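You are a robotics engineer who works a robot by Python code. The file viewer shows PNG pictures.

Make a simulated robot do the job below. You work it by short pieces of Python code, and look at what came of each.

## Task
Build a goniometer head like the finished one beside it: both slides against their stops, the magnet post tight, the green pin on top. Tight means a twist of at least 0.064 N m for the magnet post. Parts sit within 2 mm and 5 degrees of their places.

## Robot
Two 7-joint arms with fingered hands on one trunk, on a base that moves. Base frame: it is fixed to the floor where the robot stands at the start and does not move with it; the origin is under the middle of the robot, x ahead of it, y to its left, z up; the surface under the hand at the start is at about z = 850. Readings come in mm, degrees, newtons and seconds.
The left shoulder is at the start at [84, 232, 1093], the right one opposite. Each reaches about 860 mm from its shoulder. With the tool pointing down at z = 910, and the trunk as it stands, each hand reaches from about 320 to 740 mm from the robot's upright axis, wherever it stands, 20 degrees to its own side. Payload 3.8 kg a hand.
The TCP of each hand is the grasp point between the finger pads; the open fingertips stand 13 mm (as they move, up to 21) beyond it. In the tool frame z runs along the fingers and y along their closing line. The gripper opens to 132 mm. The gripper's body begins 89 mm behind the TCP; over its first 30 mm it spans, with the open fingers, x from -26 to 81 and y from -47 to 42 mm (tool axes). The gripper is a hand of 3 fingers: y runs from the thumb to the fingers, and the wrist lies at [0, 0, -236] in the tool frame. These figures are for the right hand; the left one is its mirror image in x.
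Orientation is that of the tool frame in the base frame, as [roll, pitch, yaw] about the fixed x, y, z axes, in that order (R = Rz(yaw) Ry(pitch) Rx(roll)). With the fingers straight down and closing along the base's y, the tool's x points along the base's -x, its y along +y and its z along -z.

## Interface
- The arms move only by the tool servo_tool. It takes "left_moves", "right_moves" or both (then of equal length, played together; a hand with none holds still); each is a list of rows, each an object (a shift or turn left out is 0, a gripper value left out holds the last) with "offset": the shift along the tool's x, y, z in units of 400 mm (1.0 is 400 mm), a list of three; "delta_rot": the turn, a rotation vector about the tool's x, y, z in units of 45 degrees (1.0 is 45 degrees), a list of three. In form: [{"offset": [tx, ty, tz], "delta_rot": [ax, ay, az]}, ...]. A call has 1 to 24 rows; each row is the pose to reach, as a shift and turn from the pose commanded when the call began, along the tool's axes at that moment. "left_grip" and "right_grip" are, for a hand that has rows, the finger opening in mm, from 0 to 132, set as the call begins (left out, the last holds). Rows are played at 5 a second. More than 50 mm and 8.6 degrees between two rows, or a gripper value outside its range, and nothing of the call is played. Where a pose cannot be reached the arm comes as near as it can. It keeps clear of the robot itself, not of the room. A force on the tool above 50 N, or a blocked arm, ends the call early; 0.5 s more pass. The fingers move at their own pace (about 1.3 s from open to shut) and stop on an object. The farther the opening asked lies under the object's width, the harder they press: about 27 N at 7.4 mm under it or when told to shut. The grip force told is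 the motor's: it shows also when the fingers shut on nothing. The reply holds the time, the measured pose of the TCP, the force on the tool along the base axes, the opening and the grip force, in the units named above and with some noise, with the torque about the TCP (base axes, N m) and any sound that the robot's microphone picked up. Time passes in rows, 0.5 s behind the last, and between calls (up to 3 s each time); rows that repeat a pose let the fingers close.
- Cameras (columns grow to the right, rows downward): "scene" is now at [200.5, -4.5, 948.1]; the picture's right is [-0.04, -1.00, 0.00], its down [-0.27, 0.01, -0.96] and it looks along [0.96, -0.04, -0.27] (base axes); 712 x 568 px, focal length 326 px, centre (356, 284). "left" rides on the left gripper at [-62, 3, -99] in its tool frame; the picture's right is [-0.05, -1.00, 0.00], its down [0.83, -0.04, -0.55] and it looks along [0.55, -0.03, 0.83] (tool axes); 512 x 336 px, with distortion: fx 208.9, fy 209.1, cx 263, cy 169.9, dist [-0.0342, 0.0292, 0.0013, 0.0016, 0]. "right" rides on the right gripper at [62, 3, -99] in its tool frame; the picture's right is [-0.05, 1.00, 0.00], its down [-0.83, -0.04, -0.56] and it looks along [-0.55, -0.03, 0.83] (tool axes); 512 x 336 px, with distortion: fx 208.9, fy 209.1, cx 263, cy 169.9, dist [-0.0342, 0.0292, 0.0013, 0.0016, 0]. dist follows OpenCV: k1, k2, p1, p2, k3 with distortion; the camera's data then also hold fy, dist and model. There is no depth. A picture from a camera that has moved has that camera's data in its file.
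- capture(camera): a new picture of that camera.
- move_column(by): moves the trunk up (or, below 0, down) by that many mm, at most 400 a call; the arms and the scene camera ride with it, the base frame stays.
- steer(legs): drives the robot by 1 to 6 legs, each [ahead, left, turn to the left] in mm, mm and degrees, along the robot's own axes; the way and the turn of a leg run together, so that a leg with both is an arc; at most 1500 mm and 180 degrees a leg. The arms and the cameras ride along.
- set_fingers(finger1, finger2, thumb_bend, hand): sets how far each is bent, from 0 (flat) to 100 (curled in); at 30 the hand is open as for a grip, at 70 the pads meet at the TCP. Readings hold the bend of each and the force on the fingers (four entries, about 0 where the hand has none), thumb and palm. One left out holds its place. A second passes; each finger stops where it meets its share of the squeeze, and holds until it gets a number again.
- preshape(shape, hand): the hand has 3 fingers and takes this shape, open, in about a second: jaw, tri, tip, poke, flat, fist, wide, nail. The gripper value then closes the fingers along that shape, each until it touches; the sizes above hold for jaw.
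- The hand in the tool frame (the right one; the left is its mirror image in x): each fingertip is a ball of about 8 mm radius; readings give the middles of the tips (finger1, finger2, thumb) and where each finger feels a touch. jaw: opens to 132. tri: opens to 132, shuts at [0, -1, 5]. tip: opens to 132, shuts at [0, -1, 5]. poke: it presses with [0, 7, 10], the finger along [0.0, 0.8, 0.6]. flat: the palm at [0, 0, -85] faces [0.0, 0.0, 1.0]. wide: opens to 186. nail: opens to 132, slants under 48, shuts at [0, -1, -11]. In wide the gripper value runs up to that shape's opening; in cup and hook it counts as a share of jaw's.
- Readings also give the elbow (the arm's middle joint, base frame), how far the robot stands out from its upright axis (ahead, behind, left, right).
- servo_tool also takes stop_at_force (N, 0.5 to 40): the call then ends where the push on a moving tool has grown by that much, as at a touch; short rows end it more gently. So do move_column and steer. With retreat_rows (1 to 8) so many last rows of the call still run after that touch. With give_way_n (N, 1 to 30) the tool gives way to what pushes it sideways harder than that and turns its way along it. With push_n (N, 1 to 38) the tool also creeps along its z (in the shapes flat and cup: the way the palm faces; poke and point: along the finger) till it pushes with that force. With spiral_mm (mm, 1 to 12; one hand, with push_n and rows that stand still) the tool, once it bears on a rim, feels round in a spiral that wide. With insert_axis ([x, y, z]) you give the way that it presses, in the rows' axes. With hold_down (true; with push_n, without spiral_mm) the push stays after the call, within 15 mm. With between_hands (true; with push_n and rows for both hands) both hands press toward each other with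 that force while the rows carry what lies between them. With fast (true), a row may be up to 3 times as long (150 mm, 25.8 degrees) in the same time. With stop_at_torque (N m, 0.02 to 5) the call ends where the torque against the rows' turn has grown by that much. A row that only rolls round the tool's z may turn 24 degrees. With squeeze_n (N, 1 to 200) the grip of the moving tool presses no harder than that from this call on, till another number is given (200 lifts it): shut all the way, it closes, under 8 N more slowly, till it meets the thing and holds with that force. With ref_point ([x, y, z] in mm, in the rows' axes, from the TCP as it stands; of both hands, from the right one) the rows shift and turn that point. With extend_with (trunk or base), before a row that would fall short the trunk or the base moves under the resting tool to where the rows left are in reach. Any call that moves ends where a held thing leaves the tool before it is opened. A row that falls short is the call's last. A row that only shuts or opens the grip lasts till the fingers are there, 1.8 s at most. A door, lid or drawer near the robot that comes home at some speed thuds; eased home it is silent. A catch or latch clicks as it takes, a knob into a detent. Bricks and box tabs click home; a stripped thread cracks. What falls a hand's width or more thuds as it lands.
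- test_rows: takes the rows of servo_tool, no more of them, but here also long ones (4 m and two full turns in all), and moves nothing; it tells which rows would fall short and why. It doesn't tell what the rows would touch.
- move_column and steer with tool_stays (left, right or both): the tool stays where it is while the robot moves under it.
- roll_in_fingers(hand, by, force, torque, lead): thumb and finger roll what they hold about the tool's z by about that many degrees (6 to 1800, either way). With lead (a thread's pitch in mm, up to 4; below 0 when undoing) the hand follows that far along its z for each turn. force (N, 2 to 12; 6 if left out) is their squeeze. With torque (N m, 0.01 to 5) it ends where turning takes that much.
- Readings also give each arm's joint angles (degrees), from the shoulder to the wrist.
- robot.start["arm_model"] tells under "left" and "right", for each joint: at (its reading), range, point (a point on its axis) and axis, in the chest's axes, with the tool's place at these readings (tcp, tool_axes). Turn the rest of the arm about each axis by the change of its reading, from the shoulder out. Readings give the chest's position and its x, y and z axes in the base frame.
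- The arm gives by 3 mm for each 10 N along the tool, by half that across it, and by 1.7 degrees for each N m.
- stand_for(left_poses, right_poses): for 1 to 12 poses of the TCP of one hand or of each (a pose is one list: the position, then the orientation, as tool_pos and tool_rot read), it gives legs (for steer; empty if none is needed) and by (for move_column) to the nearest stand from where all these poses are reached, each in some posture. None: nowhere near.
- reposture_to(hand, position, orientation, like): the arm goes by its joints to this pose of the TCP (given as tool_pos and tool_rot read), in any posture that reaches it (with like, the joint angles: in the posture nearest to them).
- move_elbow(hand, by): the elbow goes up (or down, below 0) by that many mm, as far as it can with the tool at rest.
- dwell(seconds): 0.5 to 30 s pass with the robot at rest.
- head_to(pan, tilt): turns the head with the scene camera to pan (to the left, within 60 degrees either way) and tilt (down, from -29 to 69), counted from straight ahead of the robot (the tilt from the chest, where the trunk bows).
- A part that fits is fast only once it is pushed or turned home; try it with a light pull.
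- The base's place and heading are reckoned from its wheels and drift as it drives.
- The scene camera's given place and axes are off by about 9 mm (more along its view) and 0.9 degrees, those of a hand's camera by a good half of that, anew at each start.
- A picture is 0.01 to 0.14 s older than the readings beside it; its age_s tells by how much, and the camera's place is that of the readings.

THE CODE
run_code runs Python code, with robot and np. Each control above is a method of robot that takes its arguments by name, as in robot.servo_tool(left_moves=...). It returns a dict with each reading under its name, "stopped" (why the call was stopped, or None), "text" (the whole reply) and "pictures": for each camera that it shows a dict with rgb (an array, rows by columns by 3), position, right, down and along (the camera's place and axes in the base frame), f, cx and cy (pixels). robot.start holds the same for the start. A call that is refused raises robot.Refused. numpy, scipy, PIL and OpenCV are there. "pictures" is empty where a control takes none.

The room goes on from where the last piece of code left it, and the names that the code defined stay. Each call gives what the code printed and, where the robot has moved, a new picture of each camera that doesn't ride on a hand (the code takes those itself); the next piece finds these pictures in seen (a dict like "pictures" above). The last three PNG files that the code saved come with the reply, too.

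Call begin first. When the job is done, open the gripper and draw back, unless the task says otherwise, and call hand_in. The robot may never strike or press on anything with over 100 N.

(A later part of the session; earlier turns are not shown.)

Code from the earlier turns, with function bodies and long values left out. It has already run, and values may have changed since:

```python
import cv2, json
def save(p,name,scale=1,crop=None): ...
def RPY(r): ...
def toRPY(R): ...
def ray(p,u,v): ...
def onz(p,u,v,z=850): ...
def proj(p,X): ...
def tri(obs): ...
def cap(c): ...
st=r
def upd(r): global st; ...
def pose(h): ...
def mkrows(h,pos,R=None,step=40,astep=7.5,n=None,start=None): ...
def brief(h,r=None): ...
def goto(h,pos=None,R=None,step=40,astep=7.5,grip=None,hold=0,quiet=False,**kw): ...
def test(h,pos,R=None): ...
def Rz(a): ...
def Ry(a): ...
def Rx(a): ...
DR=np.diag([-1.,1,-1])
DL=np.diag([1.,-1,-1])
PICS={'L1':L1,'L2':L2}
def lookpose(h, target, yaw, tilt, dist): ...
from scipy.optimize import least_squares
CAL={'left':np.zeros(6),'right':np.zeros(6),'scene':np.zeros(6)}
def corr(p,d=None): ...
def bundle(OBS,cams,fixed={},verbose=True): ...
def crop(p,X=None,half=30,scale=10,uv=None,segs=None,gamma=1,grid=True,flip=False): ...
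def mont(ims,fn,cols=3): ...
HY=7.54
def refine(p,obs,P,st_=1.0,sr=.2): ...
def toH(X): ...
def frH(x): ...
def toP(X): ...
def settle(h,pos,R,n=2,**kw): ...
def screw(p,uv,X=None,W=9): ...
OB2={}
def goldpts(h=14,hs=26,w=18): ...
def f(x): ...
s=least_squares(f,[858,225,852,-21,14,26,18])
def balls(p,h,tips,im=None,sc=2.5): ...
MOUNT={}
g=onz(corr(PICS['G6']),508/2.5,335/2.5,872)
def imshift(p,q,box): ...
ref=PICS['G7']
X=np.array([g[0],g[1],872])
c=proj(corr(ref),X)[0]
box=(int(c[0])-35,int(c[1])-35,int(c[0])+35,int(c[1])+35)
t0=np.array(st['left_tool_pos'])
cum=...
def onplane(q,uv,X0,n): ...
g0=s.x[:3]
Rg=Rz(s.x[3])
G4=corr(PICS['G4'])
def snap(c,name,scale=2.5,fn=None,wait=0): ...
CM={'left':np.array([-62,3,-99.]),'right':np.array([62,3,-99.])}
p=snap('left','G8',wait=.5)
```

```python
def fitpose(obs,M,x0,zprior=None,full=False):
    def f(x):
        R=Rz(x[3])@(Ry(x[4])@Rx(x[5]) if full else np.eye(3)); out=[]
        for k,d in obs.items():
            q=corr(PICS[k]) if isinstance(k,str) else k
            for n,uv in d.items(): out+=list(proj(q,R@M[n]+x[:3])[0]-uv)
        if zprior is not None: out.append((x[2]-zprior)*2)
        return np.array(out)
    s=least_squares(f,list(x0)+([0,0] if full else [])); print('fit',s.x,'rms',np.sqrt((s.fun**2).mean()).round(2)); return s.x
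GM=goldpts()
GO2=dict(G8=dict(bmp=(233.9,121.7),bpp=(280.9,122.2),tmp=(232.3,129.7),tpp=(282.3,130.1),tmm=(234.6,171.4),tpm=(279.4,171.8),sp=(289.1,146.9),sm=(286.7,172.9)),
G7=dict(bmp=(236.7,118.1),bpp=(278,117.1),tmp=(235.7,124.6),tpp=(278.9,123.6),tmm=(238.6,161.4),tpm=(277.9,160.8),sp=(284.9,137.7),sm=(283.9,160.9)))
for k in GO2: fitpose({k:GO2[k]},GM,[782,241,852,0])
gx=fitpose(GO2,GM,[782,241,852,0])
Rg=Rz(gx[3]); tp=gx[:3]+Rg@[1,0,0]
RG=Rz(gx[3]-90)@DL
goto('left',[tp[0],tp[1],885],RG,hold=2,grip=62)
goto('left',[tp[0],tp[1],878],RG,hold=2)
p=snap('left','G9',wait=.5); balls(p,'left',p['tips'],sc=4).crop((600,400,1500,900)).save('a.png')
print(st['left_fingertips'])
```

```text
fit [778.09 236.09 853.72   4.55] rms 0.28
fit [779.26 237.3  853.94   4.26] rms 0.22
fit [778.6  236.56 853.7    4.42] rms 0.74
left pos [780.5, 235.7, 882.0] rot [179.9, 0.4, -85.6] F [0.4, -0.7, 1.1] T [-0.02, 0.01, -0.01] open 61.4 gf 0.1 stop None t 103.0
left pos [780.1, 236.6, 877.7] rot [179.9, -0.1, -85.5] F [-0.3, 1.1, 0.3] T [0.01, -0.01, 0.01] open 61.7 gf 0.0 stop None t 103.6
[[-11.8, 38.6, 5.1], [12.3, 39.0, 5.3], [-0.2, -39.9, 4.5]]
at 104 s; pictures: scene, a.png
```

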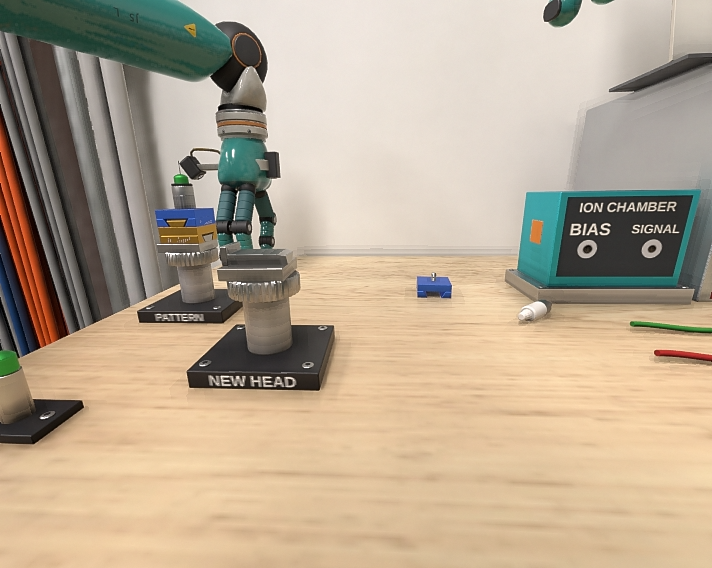

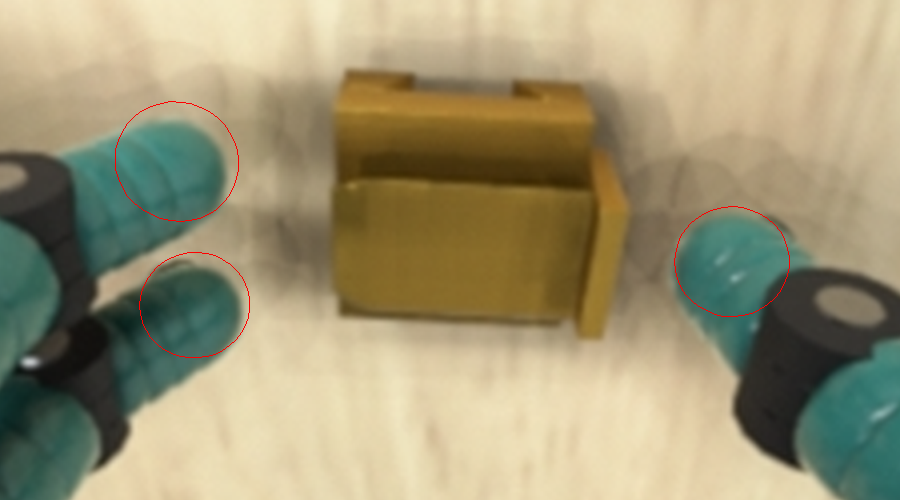

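```python
def rel(h,d,n=None,step=2,hold=0,grip=None,rv=None,quiet=False,**kw):
    # d in base axes, relative to commanded pose
    p0,R0_=pose(h); dl=R0_.T@np.array(d,float)
    if n is None: n=int(max(1,np.ceil(np.linalg.norm(dl)/step)))
    n=min(n,24-hold)
    w=np.zeros(3) if rv is None else R0_.T@np.array(rv,float)
    rows=[dict(offset=list(dl*(i+1)/n/400),delta_rot=list(w*(i+1)/n/45)) for i in range(n)]
    a={h+'_moves':rows+[rows[-1]]*hold}
    if grip is not None: a[h+'_grip']=grip
    r=upd(robot.servo_tool(**a,**kw))
    if not quiet: brief(h)
    return r
r=rel('left',[0,0,-20],step=1.2,stop_at_force=3)
print(r['text'])
p=snap('left','G10',wait=.5); balls(p,'left',p['tips'],sc=4).crop((600,400,1500,900)).save('a.png'); print(p['tool'][0]); brief('left')
```

```text
left pos [779.7, 237.1, 863.3] rot [179.8, -0.1, -85.5] F [-1.2, -0.2, 0.3] T [0.02, -0.01, 0.0] open 61.8 gf 0.0 stop stopped in row 14 (left hand): the force on the tool changed by as much as was asked; the commanded pose now lies on the row's line, as far along as the tool got t 107.4
time: 107.4
left_tool_pos: [779.7, 237.1, 863.3]
left_tool_rot: [179.8, -0.1, -85.5]
left_wrist_force: [-1.2, -0.2, 0.3]
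left_torque: [0.02, -0.01, 0.0]
left_opening: 61.8
left_finger_force: 0.0
left_shape: jaw
left_bend: [51.0, 51.0, 51.0]
left_finger forces: [0.3, 0.2, 0.0, 0.0, 0.1, 0.0]
left_fingertips: [[-11.8, 38.6, 5.1], [12.3, 39.0, 5.3], [-0.2, -39.9, 4.5]]
left_touch: [[-12.3, 40.5, 14.6], -, -]
left_joint angles: [113.5, 61.8, -85.2, 76.1, -79.8, 83.6, 43.2]
left_elbow: [529.9, 397.1, 1128.2]
right_tool_pos: [616.9, -122.3, 1058.8]
right_tool_rot: [179.8, -0.1, -150.4]
right_wrist_force: [-1.1, 1.3, 1.1]
right_torque: [0.02, -0.04, -0.02]
right_opening: 132.1
right_finger_force: 0.0
right_shape: jaw
right_bend: [30.0, 30.0, 30.0]
right_finger forces: [0.0, 0.0, 0.0, 0.0, 0.0, 0.0]
right_fingertips: [[12.2, 73.4, 5.4], [-11.9, 74.0, 5.3], [0.3, -74.7, 4.7]]
right_joint angles: [146.7, 65.9, -91.3, 103.9, -57.4, 91.8, 127.5]
right_elbow: [477.4, -386.4, 1266.5]
left joints allow a turn about the tool's z of: [210.0, -130.0]
trunk travel left (down, up): [-381.0, 101.0]
robot x, y, heading: [169.1, 2.5, -0.0]
stands out: [685.0, 280.0, 475.0, 454.0]
chest position: [208.1, 0.4, 1079.7]
chest axes: [[0.8974, -0.0018, -0.4412], [0.0021, 1.0, 0.0], [0.4412, -0.0009, 0.8974]]
head pan, tilt: [10.1, 15.0]
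stopped in row 14 (left hand): the force on the tool changed by as much as was asked; the commanded pose now lies on the row's line, as far along as the tool got
[779.16 236.34 864.56]
left pos [779.8, 237.1, 863.3] rot [179.9, -0.1, -85.5] F [0.0, -1.6, 0.1] T [0.03, 0.01, 0.0] open 61.8 gf 0.0 stop None t 107.9
at 108 s; pictures: scene, a.png
```

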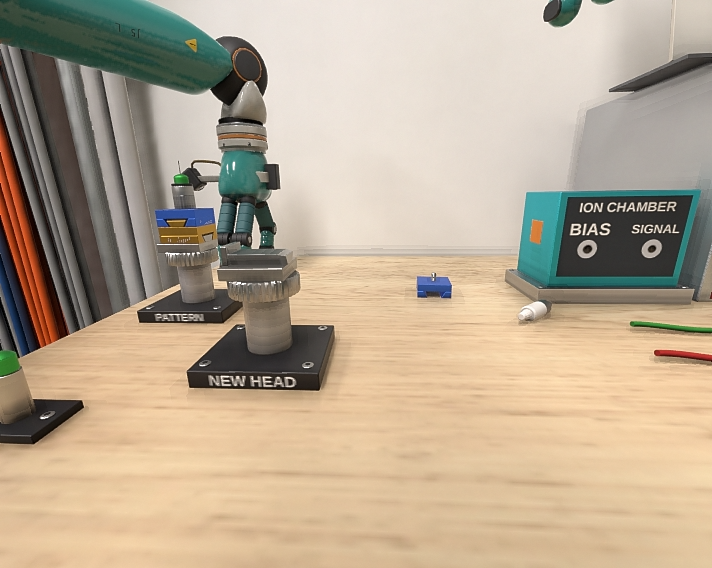

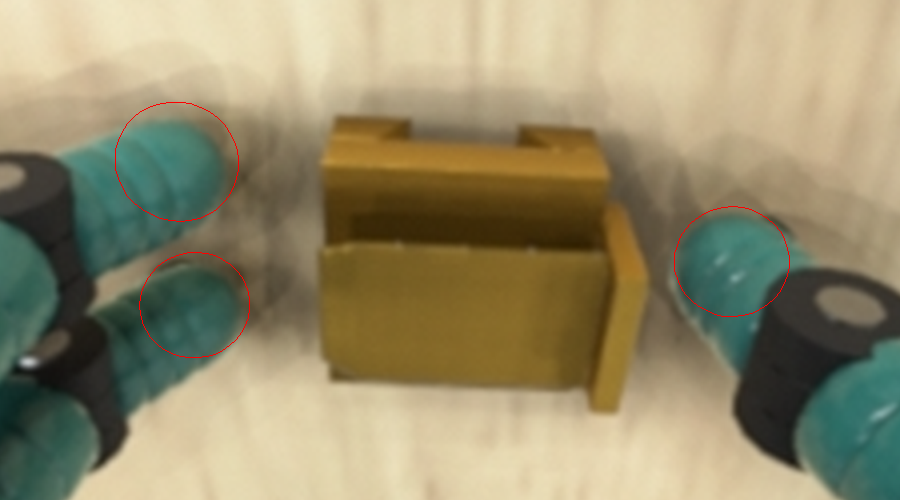

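```python
def bundle2(OBS,cam,extra=None):
    names=[n for n in sorted({n for d in OBS.values() for n in d}) if sum(n in d for d in OBS.values())>=2]
    keys=list(OBS); X0=[tri([(corr(PICS[k]),*d[n]) for k,d in OBS.items() if n in d])[0] for n in names]
    def res(x,lab=False):
        c=x[:6]; P=dict(zip(names,x[6:6+3*len(names)].reshape(-1,3))); dv=x[6+3*len(names):].reshape(-1,6); out=[]
        for k,e in zip(keys,dv):
            d=OBS[k]; q=corr(corr(PICS[k],e),c); ns=[n for n in d if n in P]
            out+=list((proj(q,np.array([P[n] for n in ns]))-np.array([d[n] for n in ns])).ravel()/.3)
            out+=list(e[:3]/.7)+list(e[3:]/.12)
        out+=[(P[n][2]-862.5)/.4 for n in names if n[0] in 'NP']
        out+=list(c[:3]/5)+list(c[3:]/.6)
        if extra: out+=list(extra(c))
        return (c,P,dv) if lab else np.array(out)
    s=least_squares(res,np.concatenate([CAL[cam]]+X0+[np.zeros(6*len(keys))]),loss='soft_l1',f_scale=1.5)
    c,P,dv=res(s.x,True); sd=np.sqrt(np.diag(np.linalg.inv(s.jac.T@s.jac)))[:6]
    print(cam,c,'+-',sd,'chi',np.sqrt((s.fun**2).mean())); print('view shifts rms',np.sqrt((dv**2).mean(0)))
    return c,P
p=PICS['G10']; t,Rt=p['tool']
tipobs=[(172,174),(192,312),(730,270)]
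def tipres(c):
    q=corr(p,c); return np.concatenate([(proj(q,t+Rt@np.array(tp))[0]-(np.array(o)+[600,400])/4)/1.2 for tp,o in zip(p['tips'],tipobs)])
cL,PL=bundle2({k:v for k,v in OB2.items() if k[0]=='L'},'left',tipres); print(tipres(cL)*1.2)
cR,PR=bundle2({k:v for k,v in OB2.items() if k[0]=='R'},'right')
for n in PR: print(n,PL[n],PR[n]-PL[n])
G10o={n:((u+600)/4,(v+400)/4) for n,(u,v) in dict(bmp=(333,118),bpp=(596,130),tmp=(323,165),tpp=(609,177),tmm=(329,380),sp=(648,281),sm=(618,412)).items()}
for c in (CAL['left'],cL):
    CAL['left']=c; x=fitpose({'G10':G10o},GM,gx); print('in tool',Rt.T@(x[:3]-t))
CAL['right']=cR
```

```text
left [-0.95 -4.99  1.51 -0.92  0.26  0.15] +- [0.72 0.53 1.02 0.14 0.22 0.23] chi 0.8033425752197334
view shifts rms [0.39 0.57 0.51 0.06 0.05 0.07]
[-0.38 -0.03 -0.44  1.07 -0.14  0.22]
right [ 2.74 -0.76  9.67  0.3   0.04 -0.35] +- [0.87 0.78 2.14 0.16 0.2  0.2 ] chi 0.583271479813689
view shifts rms [0.18 0.21 0.36 0.01 0.06 0.04]
HS1 [478.36 200.91 855.85] [ 2.01 -2.48 -0.46]
NS1 [536.48  80.99 862.58] [ 1.43 -1.58 -0.21]
NS2 [528.06 144.77 862.79] [ 1.69 -2.24 -0.35]
NS3 [584.19 151.65 862.78] [ 0.79 -2.04 -0.34]
NS4 [592.24  87.27 862.13] [ 1.4  -1.25  0.49]
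PS1 [623.03 197.89 862.73] [ 0.35 -2.7  -0.09]
PS2 [614.91 261.82 862.48] [ 0.16 -3.24  0.03]
PS4 [679.53 205.07 862.4 ] [-0.24 -2.47  0.04]
fit [779.26 235.14 853.65   4.68] rms 0.3
in tool [ 1.18 -0.05 10.91]
fit [779.83 235.88 851.92   4.36] rms 0.29
in tool [ 0.47 -0.69 12.64]
at 108 s; pictures: none, as the robot has not moved
```

```python
rel('left',[0,0,2.2],n=2,hold=1)
rel('left',[0,0,0],n=1,hold=3,grip=46)
r=rel('left',[0,0,0],n=1,hold=6,grip=0,squeeze_n=15)
for k in ['left_fingertips','left_touch','left_finger forces']: print(k,r.get(k))
p=snap('left','G11',wait=.5); balls(p,'left',p['tips'],sc=4).crop((600,400,1500,900)).save('a.png'); print(p['tool'][0]); brief('left')
```

```text
left pos [780.2, 237.5, 866.8] rot [179.9, -0.1, -85.5] F [-0.7, -0.4, -0.3] T [-0.01, -0.01, 0.0] open 61.7 gf 0.1 stop None t 108.7
left pos [780.1, 237.4, 866.9] rot [179.9, -0.1, -85.5] F [-0.6, 0.4, -1.4] T [-0.01, 0.0, -0.04] open 43.9 gf 0.2 stop None t 110.3
left pos [780.2, 237.5, 866.4] rot [179.9, -0.1, -85.5] F [0.7, 0.4, -0.1] T [-0.02, 0.02, 0.0] open 35.5 gf 14.7 stop None t 112.5
left_fingertips [[-12.3, 26.3, 5.0], [12.4, 26.1, 4.3], [-0.8, -26.0, 3.7]]
left_touch [[-10.8, 19.7, 4.6], [12.0, 20.0, 4.4], [0.6, -19.4, 3.4]]
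left_finger forces [6.9, 7.0, 0.1, 0.0, 13.8, 0.0]
[778.68 238.34 866.26]
left pos [780.2, 237.5, 866.4] rot [179.9, -0.1, -85.5] F [0.1, 0.9, -0.1] T [0.01, 0.01, -0.01] open 35.5 gf 15.6 stop None t 113.0
at 113 s; pictures: scene, a.png
```

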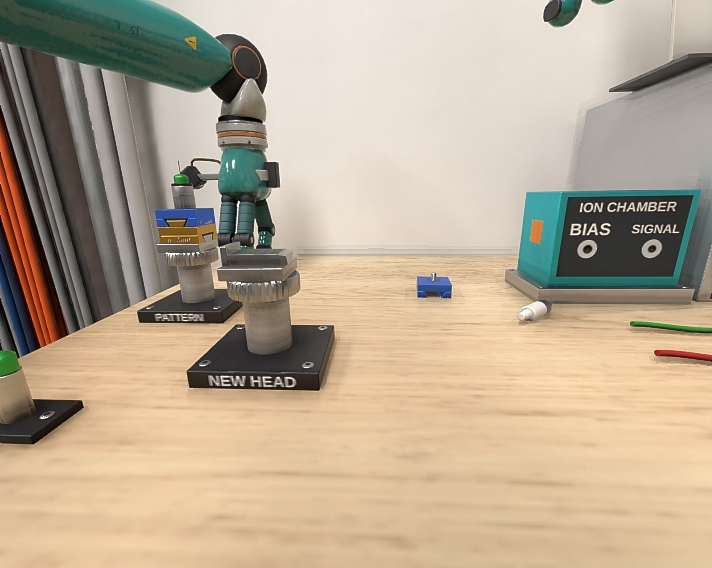

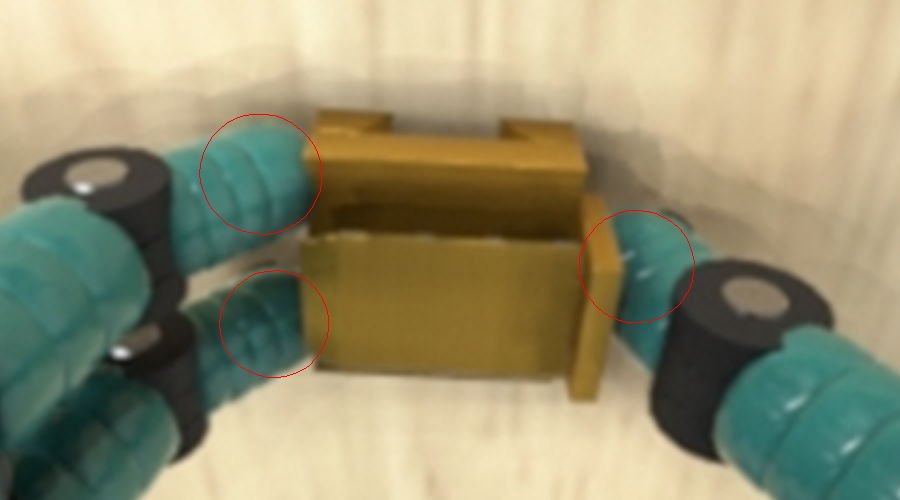

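```python
rel('left',[0,0,40],step=8)
p=snap('left','G12',wait=.5)
goto('left',[780,215,980],Rz(HY-90)@DL,step=25)
goto('right',[580,-190,1060],Rz(60)@DR)
goto('left',[720,90,990],Rz(HY-90)@DL,step=25)
HC=np.mean([PL[n] for n in ['NS1','NS2','NS3','NS4']],0)*[1,1,0]; print(HC)
RI=Rz(HY-90)@DL
test('left',frH([1,-48,980]),RI); test('left',frH([1,-48,937]),RI); test('left',frH([1,2,937]),RI)
p,R=lookpose('right',frH([0,-30,924]),HY+90,50,215); print(p); test('right',p,R)
print(imshift(PICS['G11'],PICS['G12'],(235,142,290,188)))
```

```text
left pos [781.2, 236.7, 905.8] rot [179.9, -0.1, -85.5] F [0.0, -0.3, -1.7] T [-0.02, 0.0, 0.04] open 35.5 gf 15.4 stop None t 114.4
left pos [778.7, 215.9, 980.9] rot [-179.7, -0.2, -82.2] F [0.0, -0.8, -1.1] T [-0.02, 0.01, -0.01] open 35.5 gf 14.8 stop None t 116.0
right pos [576.9, -189.2, 1058.0] rot [-179.8, 0.4, -120.0] F [-0.3, -0.3, 0.7] T [0.0, -0.01, 0.06] open 132.1 gf 0.0 stop None t 117.3
left pos [717.8, 88.5, 988.4] rot [-179.9, 0.2, -82.7] F [0.6, 0.3, -2.0] T [0.03, -0.02, 0.0] open 35.4 gf 14.8 stop None t 119.0
[560.24 116.17   0.  ]
every row is in reach
left fingertips at the last pose, as now bent (base frame): [[543.0, 77.0, 978.0], [545.0, 53.0, 978.0], [595.0, 72.0, 978.0]]
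every row is in reach
left fingertips at the last pose, as now bent (base frame): [[542.0, 77.0, 935.0], [545.0, 53.0, 935.0], [595.0, 72.0, 935.0]]
every row is in reach
left fingertips at the last pose, as now bent (base frame): [[536.0, 127.0, 935.0], [538.0, 103.0, 935.0], [588.0, 122.0, 935.0]]
[573.6  -11.05 931.29]
every row is in reach
right fingertips at the last pose, as now bent (base frame): [[503.0, -26.0, 920.0], [501.0, -10.0, 938.0], [650.0, 0.0, 929.0]]
[-0.7  -0.05]
at 119 s; pictures: scene
```

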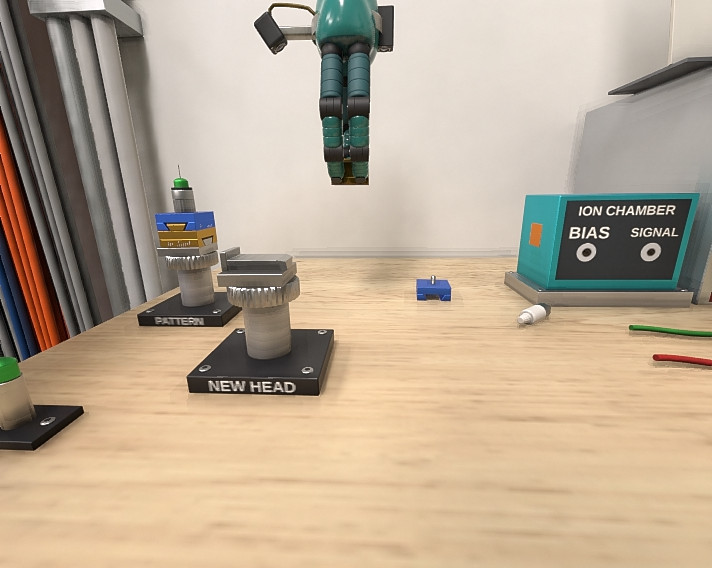

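```python
goto('left',frH([1,-52,975]),RI,step=25)
goto('left',frH([1,-52,955]),RI,step=10,hold=2)
upd(robot.head_to(pan=18,tilt=8))
p=snap('left','H1',wait=.5,fn='a.png')
s_=snap('scene','S3'); 
mont([crop(s_,frH([0,-20,930]),half=70,scale=7)],'b.png')
print(st['left_joint angles'],st['left_elbow'],s_['position'])
```

```text
left pos [569.7, 61.6, 979.8] rot [179.8, 0.1, -82.2] F [0.2, -0.2, -2.5] T [-0.01, 0.01, -0.01] open 35.4 gf 15.3 stop None t 120.9
left pos [568.5, 66.9, 953.7] rot [179.7, 0.1, -82.7] F [0.4, 0.1, -0.7] T [0.03, 0.0, -0.02] open 35.4 gf 15.0 stop None t 122.1
[128.9, 58.0, -80.0, 118.4, -70.5, 86.0, 95.3] [533.8, 363.8, 1202.3] [364.8  32.6 968.9]
at 124 s; pictures: scene, a.png, b.png
```

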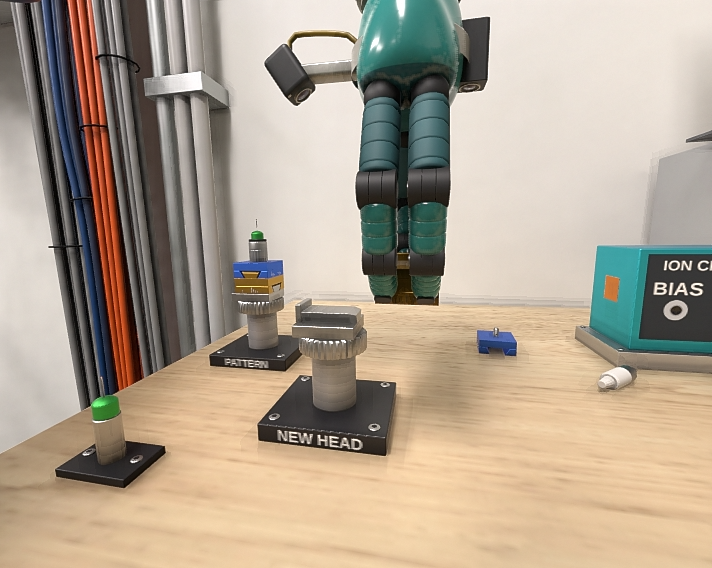

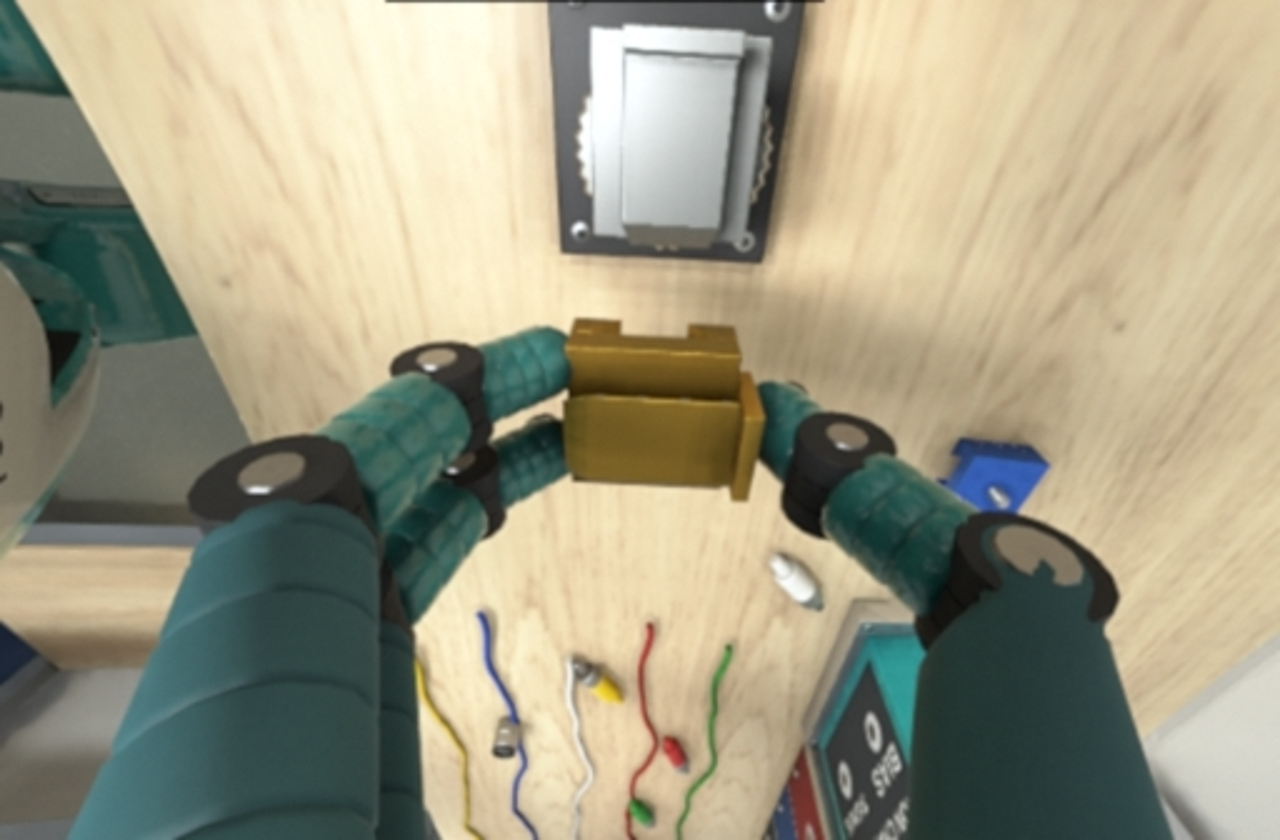

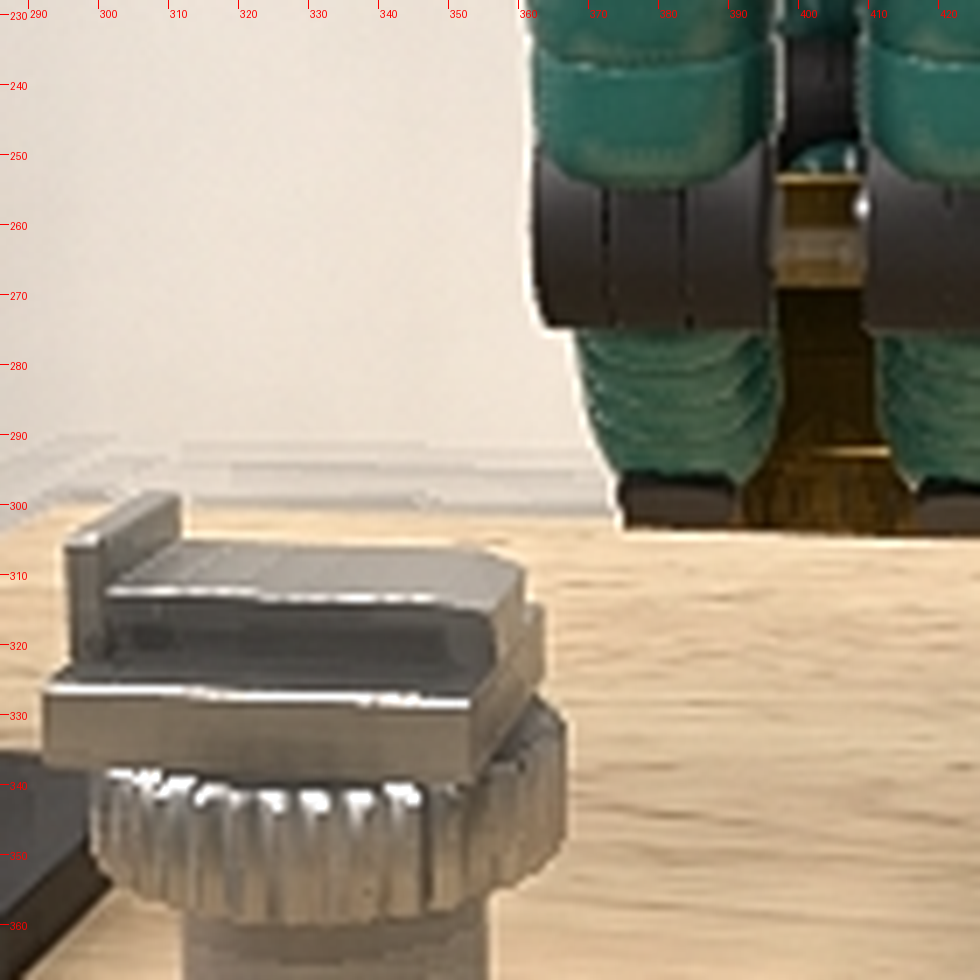

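```python
p,R=lookpose('right',frH([0,-30,924]),HY+90,50,215)
goto('right',[p[0],-90,1010],Rz(HY+90)@Ry(-35)@DR,step=25)
goto('right',p+[0,-30,10],R,step=20)
goto('right',p,R,step=15,hold=2)
upd(robot.dwell(seconds=1)); brief('left')
snap('left','H2'); snap('right','H2r',fn='a.png')
mont([crop(PICS['H2'],uv=(268,55),half=56,scale=7),crop(PICS['H2'],uv=(265,160),half=49,scale=8)],'b.png')
```

```text
right pos [574.9, -89.4, 1010.6] rot [-180.0, 35.2, -82.7] F [-0.3, 0.1, 0.3] T [0.03, -0.01, -0.01] open 132.1 gf 0.0 stop None t 125.6
right pos [574.6, -41.8, 943.4] rot [-179.9, 49.7, -82.4] F [-0.6, 0.4, -0.1] T [-0.04, 0.02, 0.01] open 132.1 gf 0.1 stop None t 127.0
right pos [570.7, -12.2, 931.0] rot [179.8, 50.1, -82.7] F [-0.3, -0.3, -0.1] T [-0.01, -0.02, -0.03] open 132.1 gf 0.0 stop None t 128.2
left pos [568.5, 66.9, 953.8] rot [179.7, 0.1, -82.7] F [0.4, 0.4, -2.5] T [-0.01, -0.01, 0.04] open 35.2 gf 15.0 stop None t 129.2
at 129 s; pictures: scene, a.png, b.png
```

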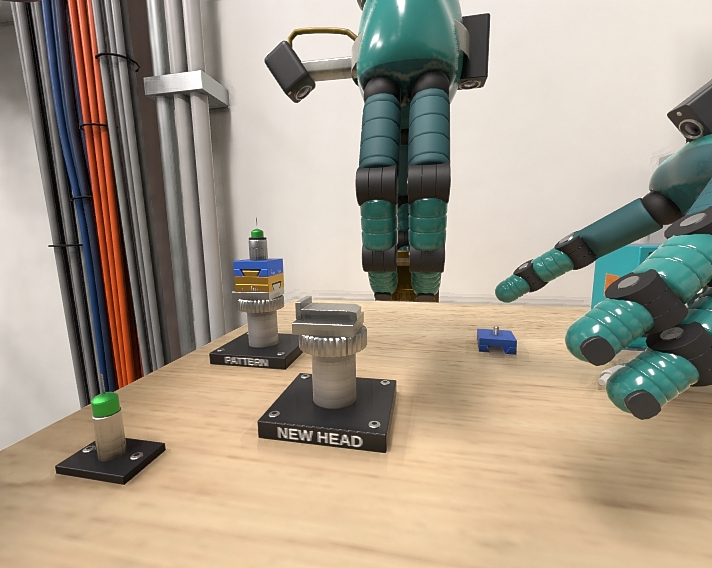

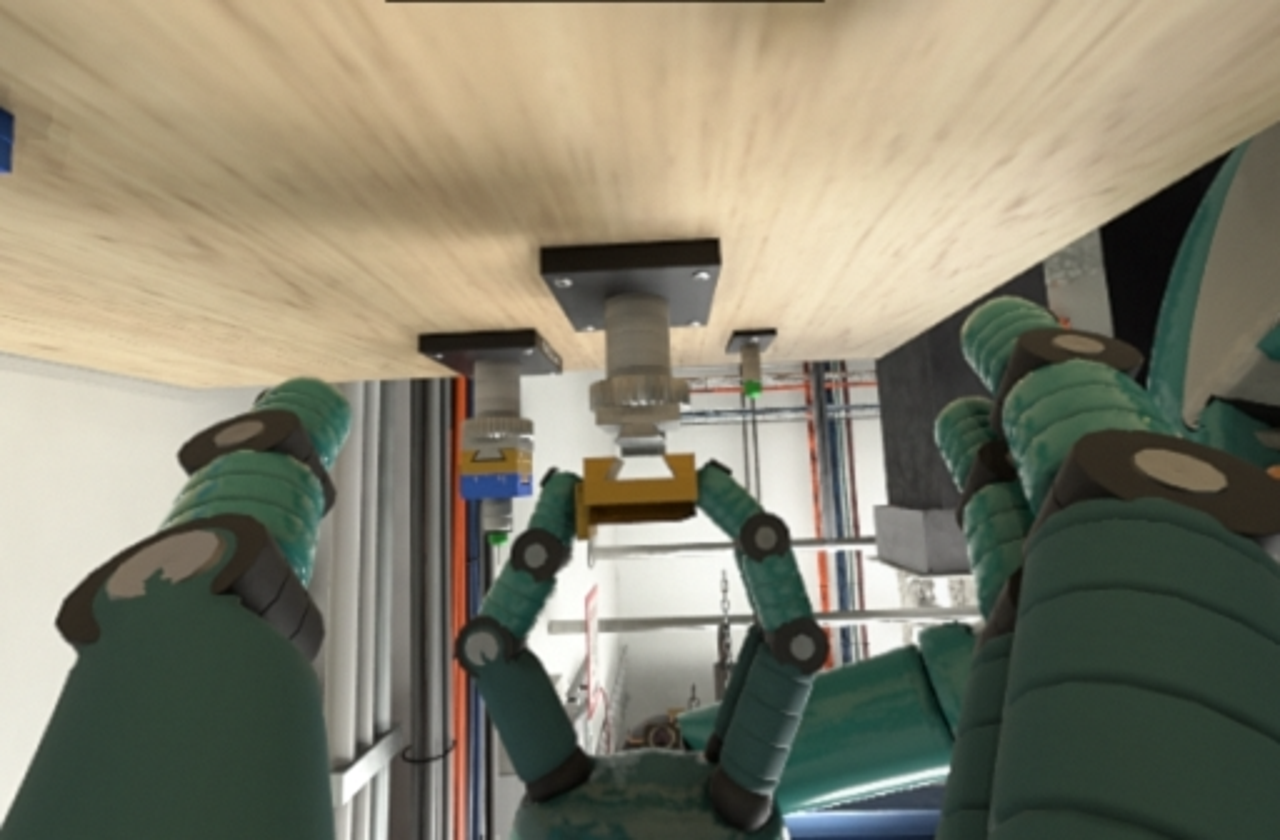

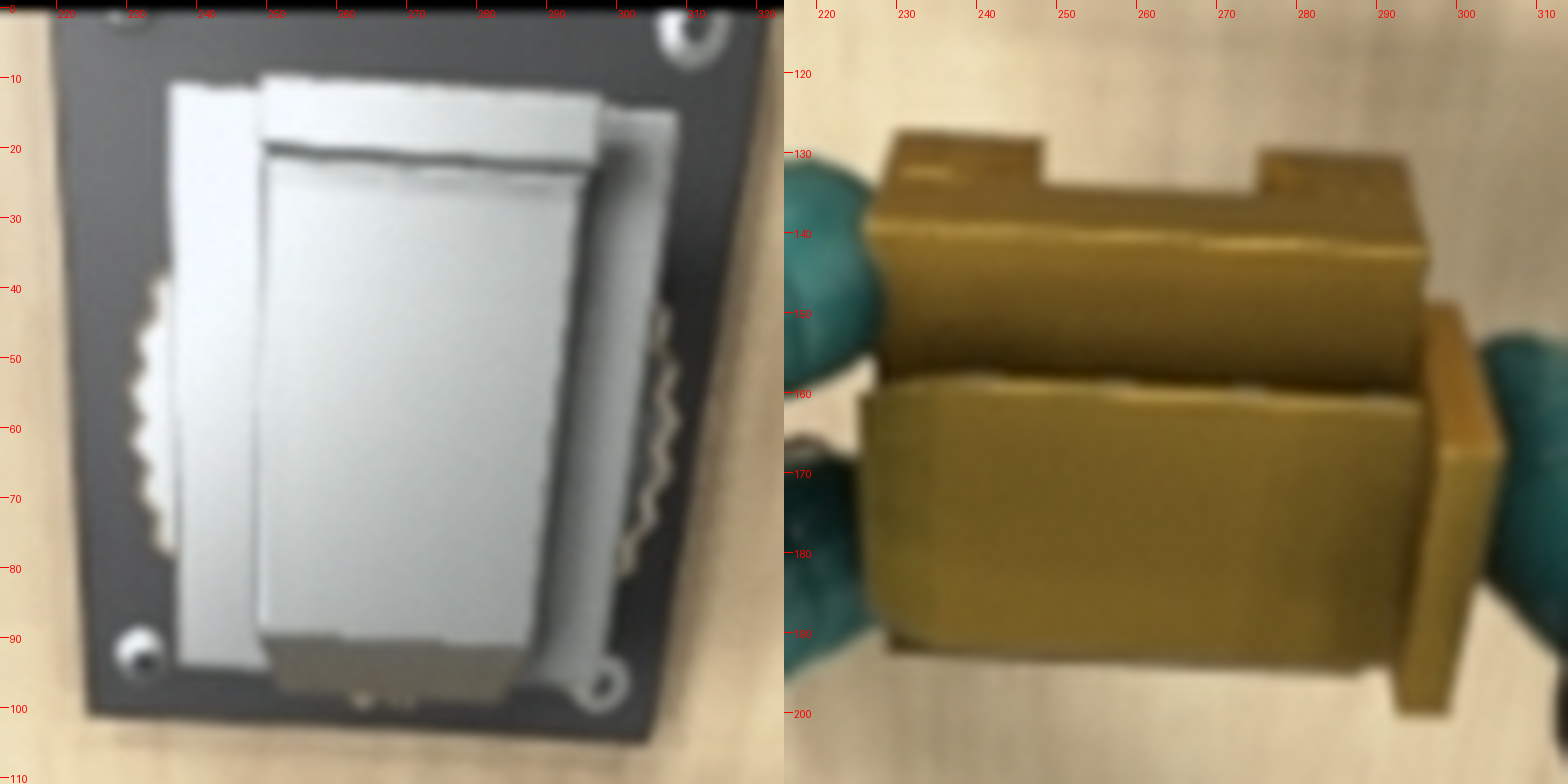

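```python
HM=dict(NS1=[-28,-32,12.5],NS2=[-28,32,12.5],NS3=[28,32,12.5],NS4=[28,-32,12.5],C1=[-18,-18,70],C2=[-18,22,70],C3=[18,22,70],C4=[18,-18,70],S2=[-11,22,82],S3=[11,22,82],B1=[-35,-39,12],B4=[35,-39,12])
HM={k:np.array(v,float) for k,v in HM.items()}
ho=dict(C2=(236.1,10.9),C3=(309,15.1),C1=(237.7,94),NS1=(232,92.3),NS4=(297.7,96.7),NS3=(311,3.3),S2=(249.4,9.7),S3=(298,12.7))
hx=fitpose({'H2':ho},HM,[560,116,850,7.5])
q=corr(PICS['H2']); print({n:np.round(proj(q,Rz(hx[3])@HM[n]+hx[:3])[0]-uv,1) for n,uv in ho.items()})
GM['gl']=np.array([-7.5,18,0]);GM['gr']=np.array([7.5,18,0])
go=dict(bmp=(229.9,127.1),bpp=(293.9,130.6),tmp=(226.3,139.3),tpp=(296.6,142.8),tmm=(228.9,192.8),sp=(306.1,167.8),sm=(299.1,200.6),gl=(248.4,128.3),gr=(275.3,129.6))
gx=fitpose({'H2':go},GM,[568,67,938,7.5]); gx6=fitpose({'H2':go},GM,[568,67,938,7.5],full=True)
print('gold in head frame',Rz(-hx[3])@(gx[:3]-hx[:3]),gx[3]-hx[3])
t,Rt=PICS['H2']['tool']; print('gold in tool',Rt.T@(gx[:3]-t),t)
mont([crop(PICS['H2r'],uv=(255,175),half=45,scale=12)],'a.png')
```

```text
fit [562.26 118.57 851.03   7.19] rms 0.38
{'C2': array([ 0.1, -0.3]), 'C3': array([0.1, 0.4]), 'C1': array([-0.5,  0.1]), 'NS1': array([0.6, 0.2]), 'NS4': array([-0.4, -0.6]), 'NS3': array([-0.2, -0.6]), 'S2': array([-0.3,  0.1]), 'S3': array([0.5, 0.4])}
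fit [566.04  68.69 938.83   6.99] rms 0.33
fit [566.12  68.89 938.82   7.3   -0.36   0.78] rms 0.28
gold in head frame [ -2.49 -49.97  87.8 ] -0.1961340911883278
gold in tool [ 0.52  1.77 14.64] [567.83  69.41 953.47]
at 129 s; pictures: a.png
```

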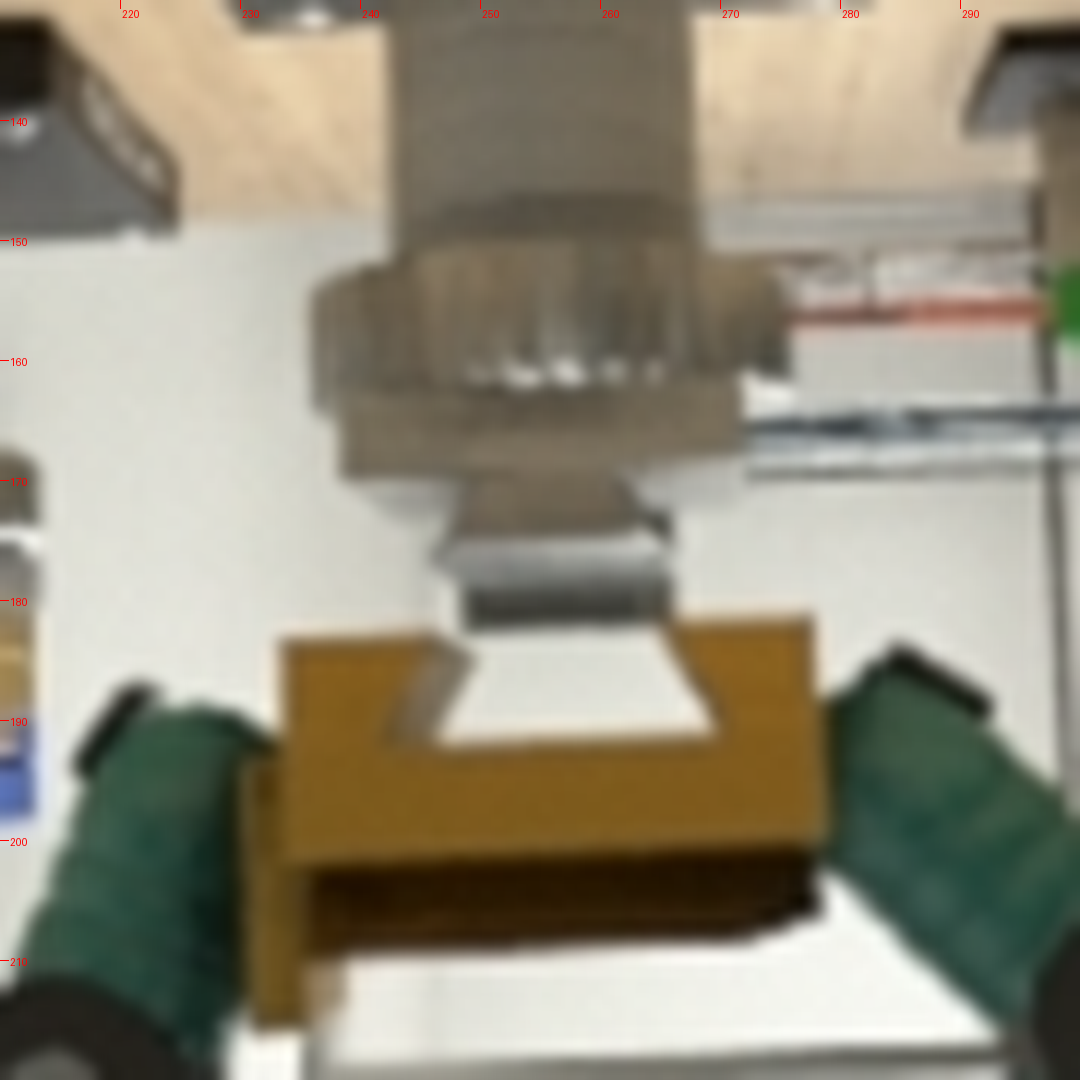

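```python
HY=7.3; HC=np.array([hx[0],hx[1],0])
RH=Rz(HY)
rel('left',RH@[2.5,7,-15.5],step=4,hold=2,rv=[0,0,.2],stop_at_force=4)
upd(robot.dwell(seconds=.7))
def look3(tag,fn='a.png'):
    l=snap('left',tag); r_=snap('right',tag+'r'); s_=snap('scene',tag+'s')
    return l,r_,s_
l,r_,s_=look3('H3')
mont([crop(l,uv=(264,95),half=75,scale=6),crop(r_,uv=(255,170),half=37,scale=12),crop(s_,uv=(365,315),half=56,scale=8)],'a.png',2)
```

```text
left pos [567.7, 75.0, 935.8] rot [179.7, 0.1, -82.7] F [0.4, -0.2, -1.6] T [-0.01, 0.02, -0.02] open 35.2 gf 15.1 stop None t 130.7
at 131 s; pictures: scene, a.png
```

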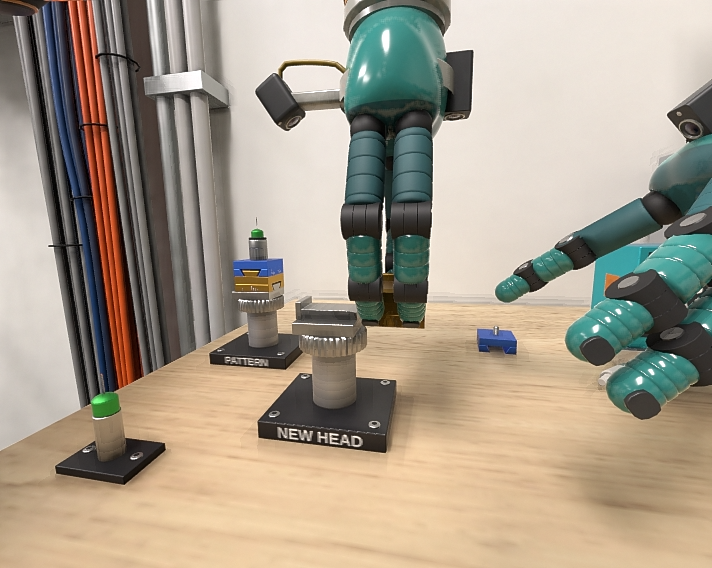

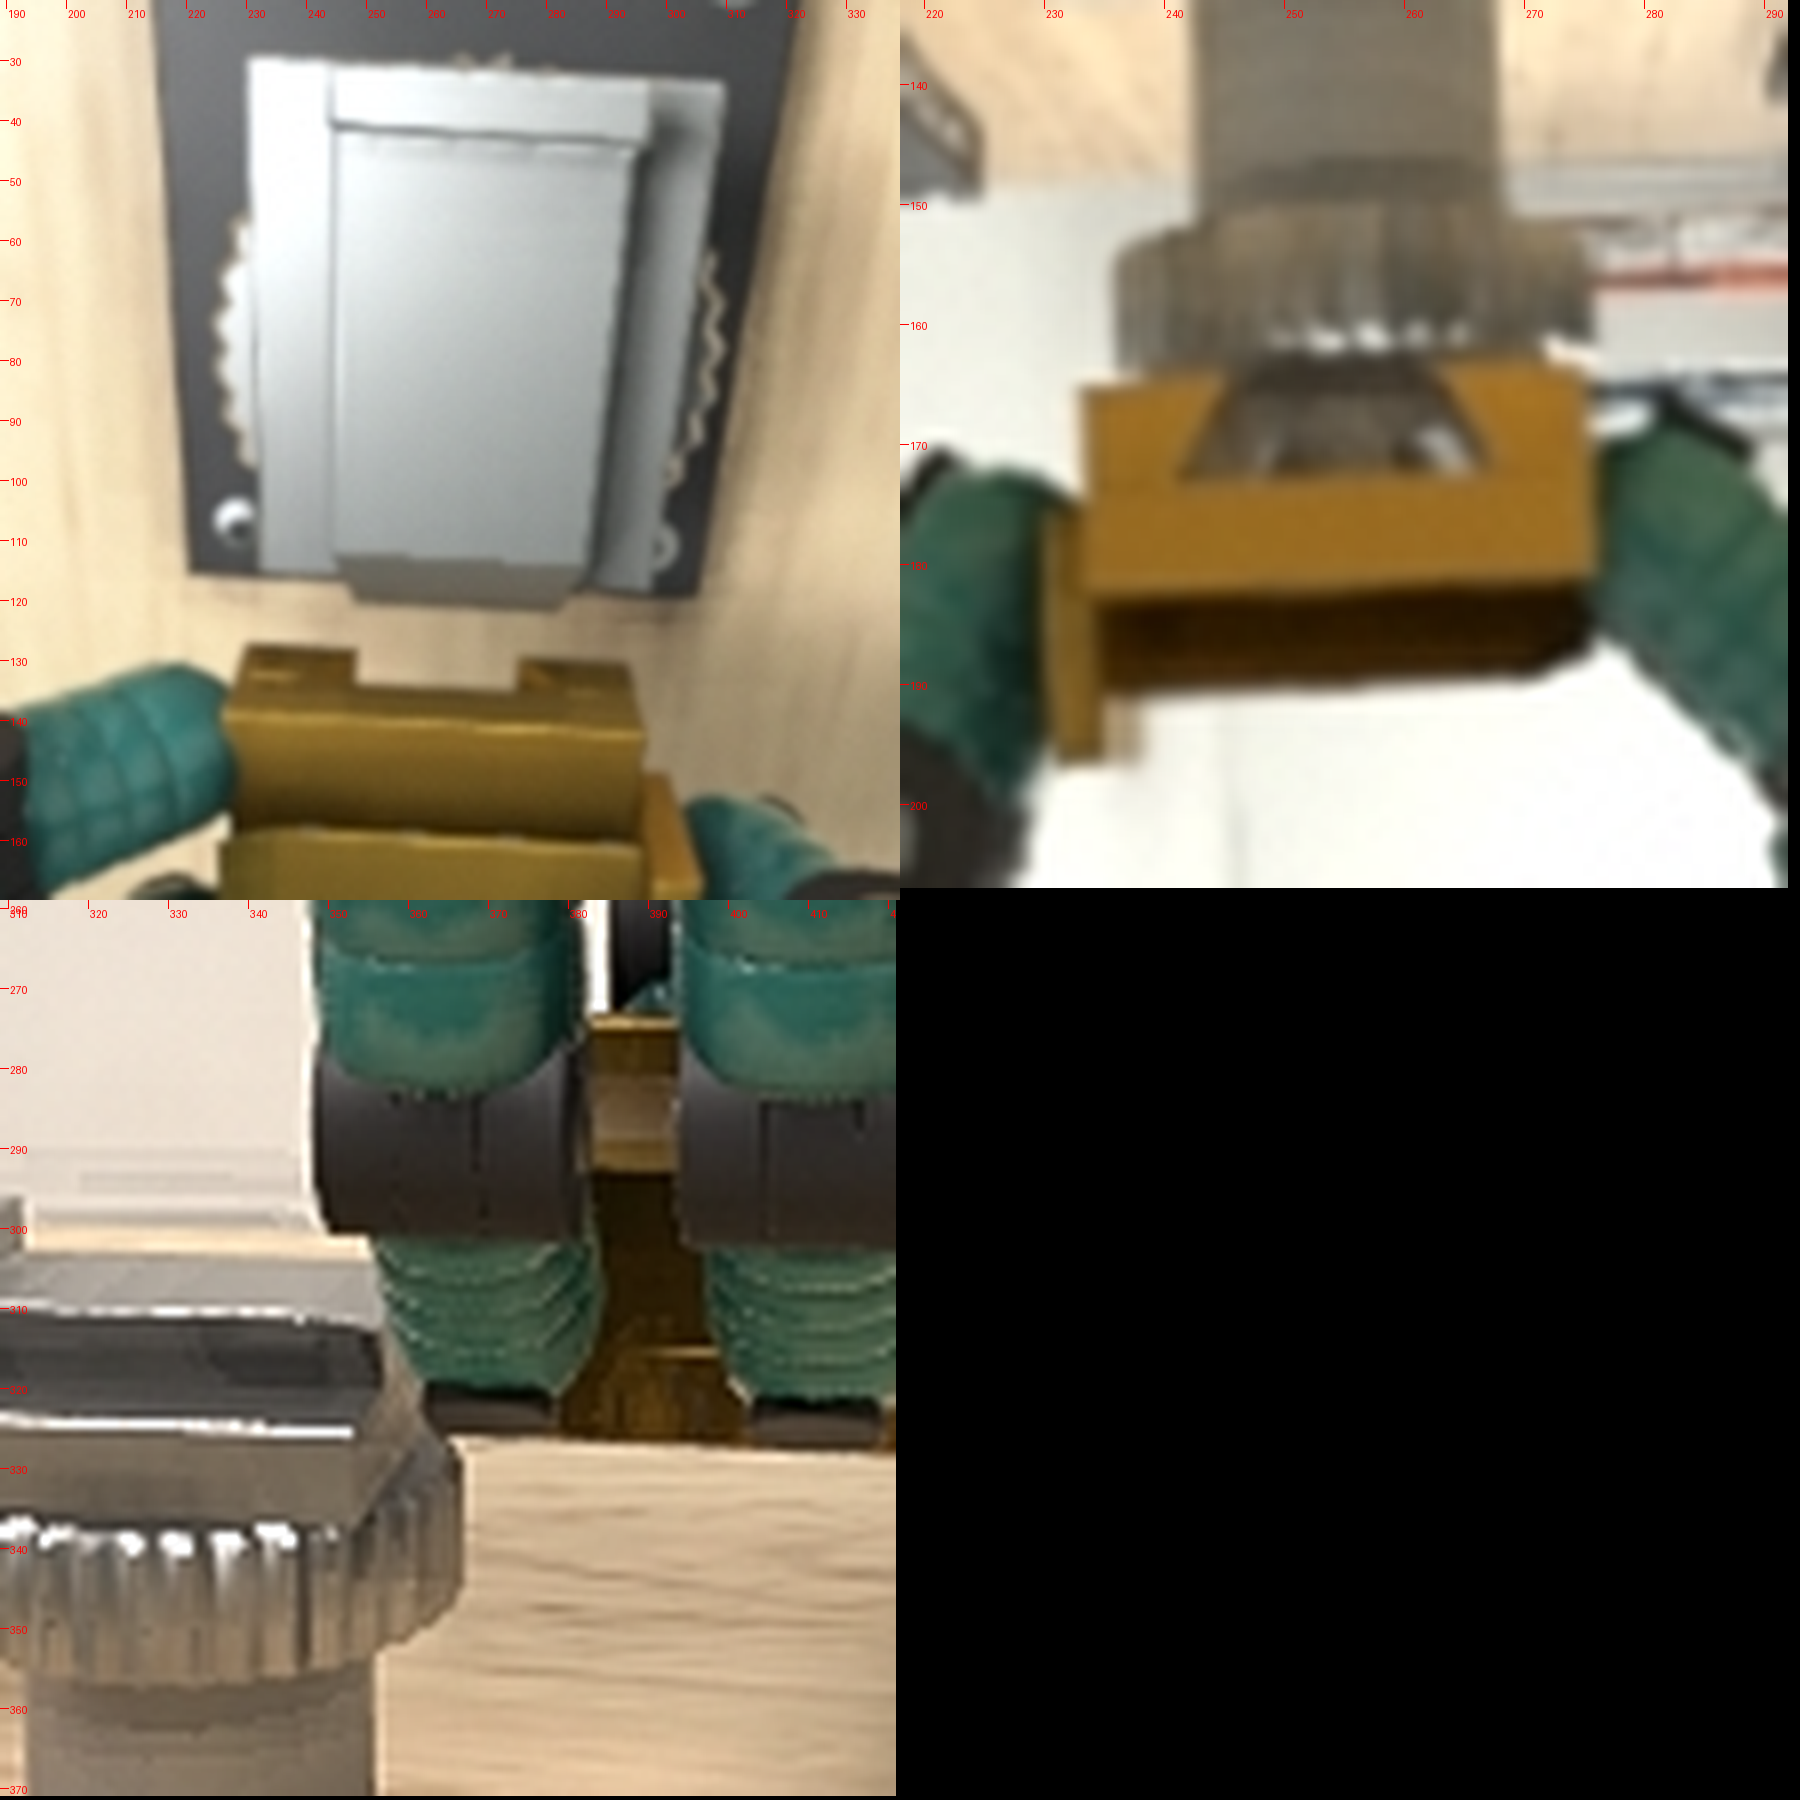

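```python
ho=dict(C2=(230.2,29.5),C3=(310,34),C1=(232.5,114.8),C4=(297.3,118.3),NS1=(228.3,106.8),S2=(244.2,30.5),S3=(297.5,33.5))
print(imshift(PICS['H2'],PICS['H3'],(235,142,290,188)))
hx=fitpose({'H3':ho},HM,[560,116,850,7.5]); gx=fitpose({'H3':go},GM,[568,67,938,7.5])
print('gold in head frame',Rz(-hx[3])@(gx[:3]-hx[:3]),gx[3]-hx[3])
# right camera: gold rear face and base end face
ro_h=dict(C4=(238.4,169.9),C1=(272.1,168.1))
ro_g=dict(bpm=(232.8,165.1),bmm=(275.4,163.0))
q=corr(PICS['H3r'])
for n,uv in ro_h.items(): print(n,toH(onplane(q,uv,frH([0,-18,0]),RH[:,1])))
for n,uv in ro_g.items(): print(n,toH(onplane(q,uv,frH([0,-61,0]),RH[:,1])))
print(toH(q['position']))
```

```text
[0.35 0.04]
fit [562.49 116.1  849.15   7.21] rms 0.38
fit [566.42  73.84 921.86   6.95] rms 0.33
gold in head frame [ -1.4  -42.42  72.7 ] -0.2626580682785642
C4 [ 18.  -18.  918.2]
C1 [-17.81 -18.   917.74]
bpm [ 16.59 -61.   918.93]
bmm [-19.92 -61.   918.64]
[ -13.29 -237.5   944.03]
at 131 s; pictures: none, as the robot has not moved
```

```python
rel('left',RH@[1.6,4.2,0.6],step=1.5,hold=2,stop_at_force=3)
upd(robot.dwell(seconds=.7))
l,r_,s_=look3('H4')
def three(l,r_,s_,fn='a.png'):
    mont([crop(l,uv=(264,125),half=45,scale=9),crop(r_,uv=(255,170),half=31,scale=13),crop(s_,uv=(360,315),half=45,scale=9)],fn,2)
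three(l,r_,s_)
```

```text
left pos [569.6, 80.3, 936.7] rot [179.7, 0.1, -82.7] F [-0.4, -0.5, -1.6] T [-0.02, 0.0, -0.02] open 35.2 gf 14.9 stop None t 132.8
at 134 s; pictures: scene, a.png
```

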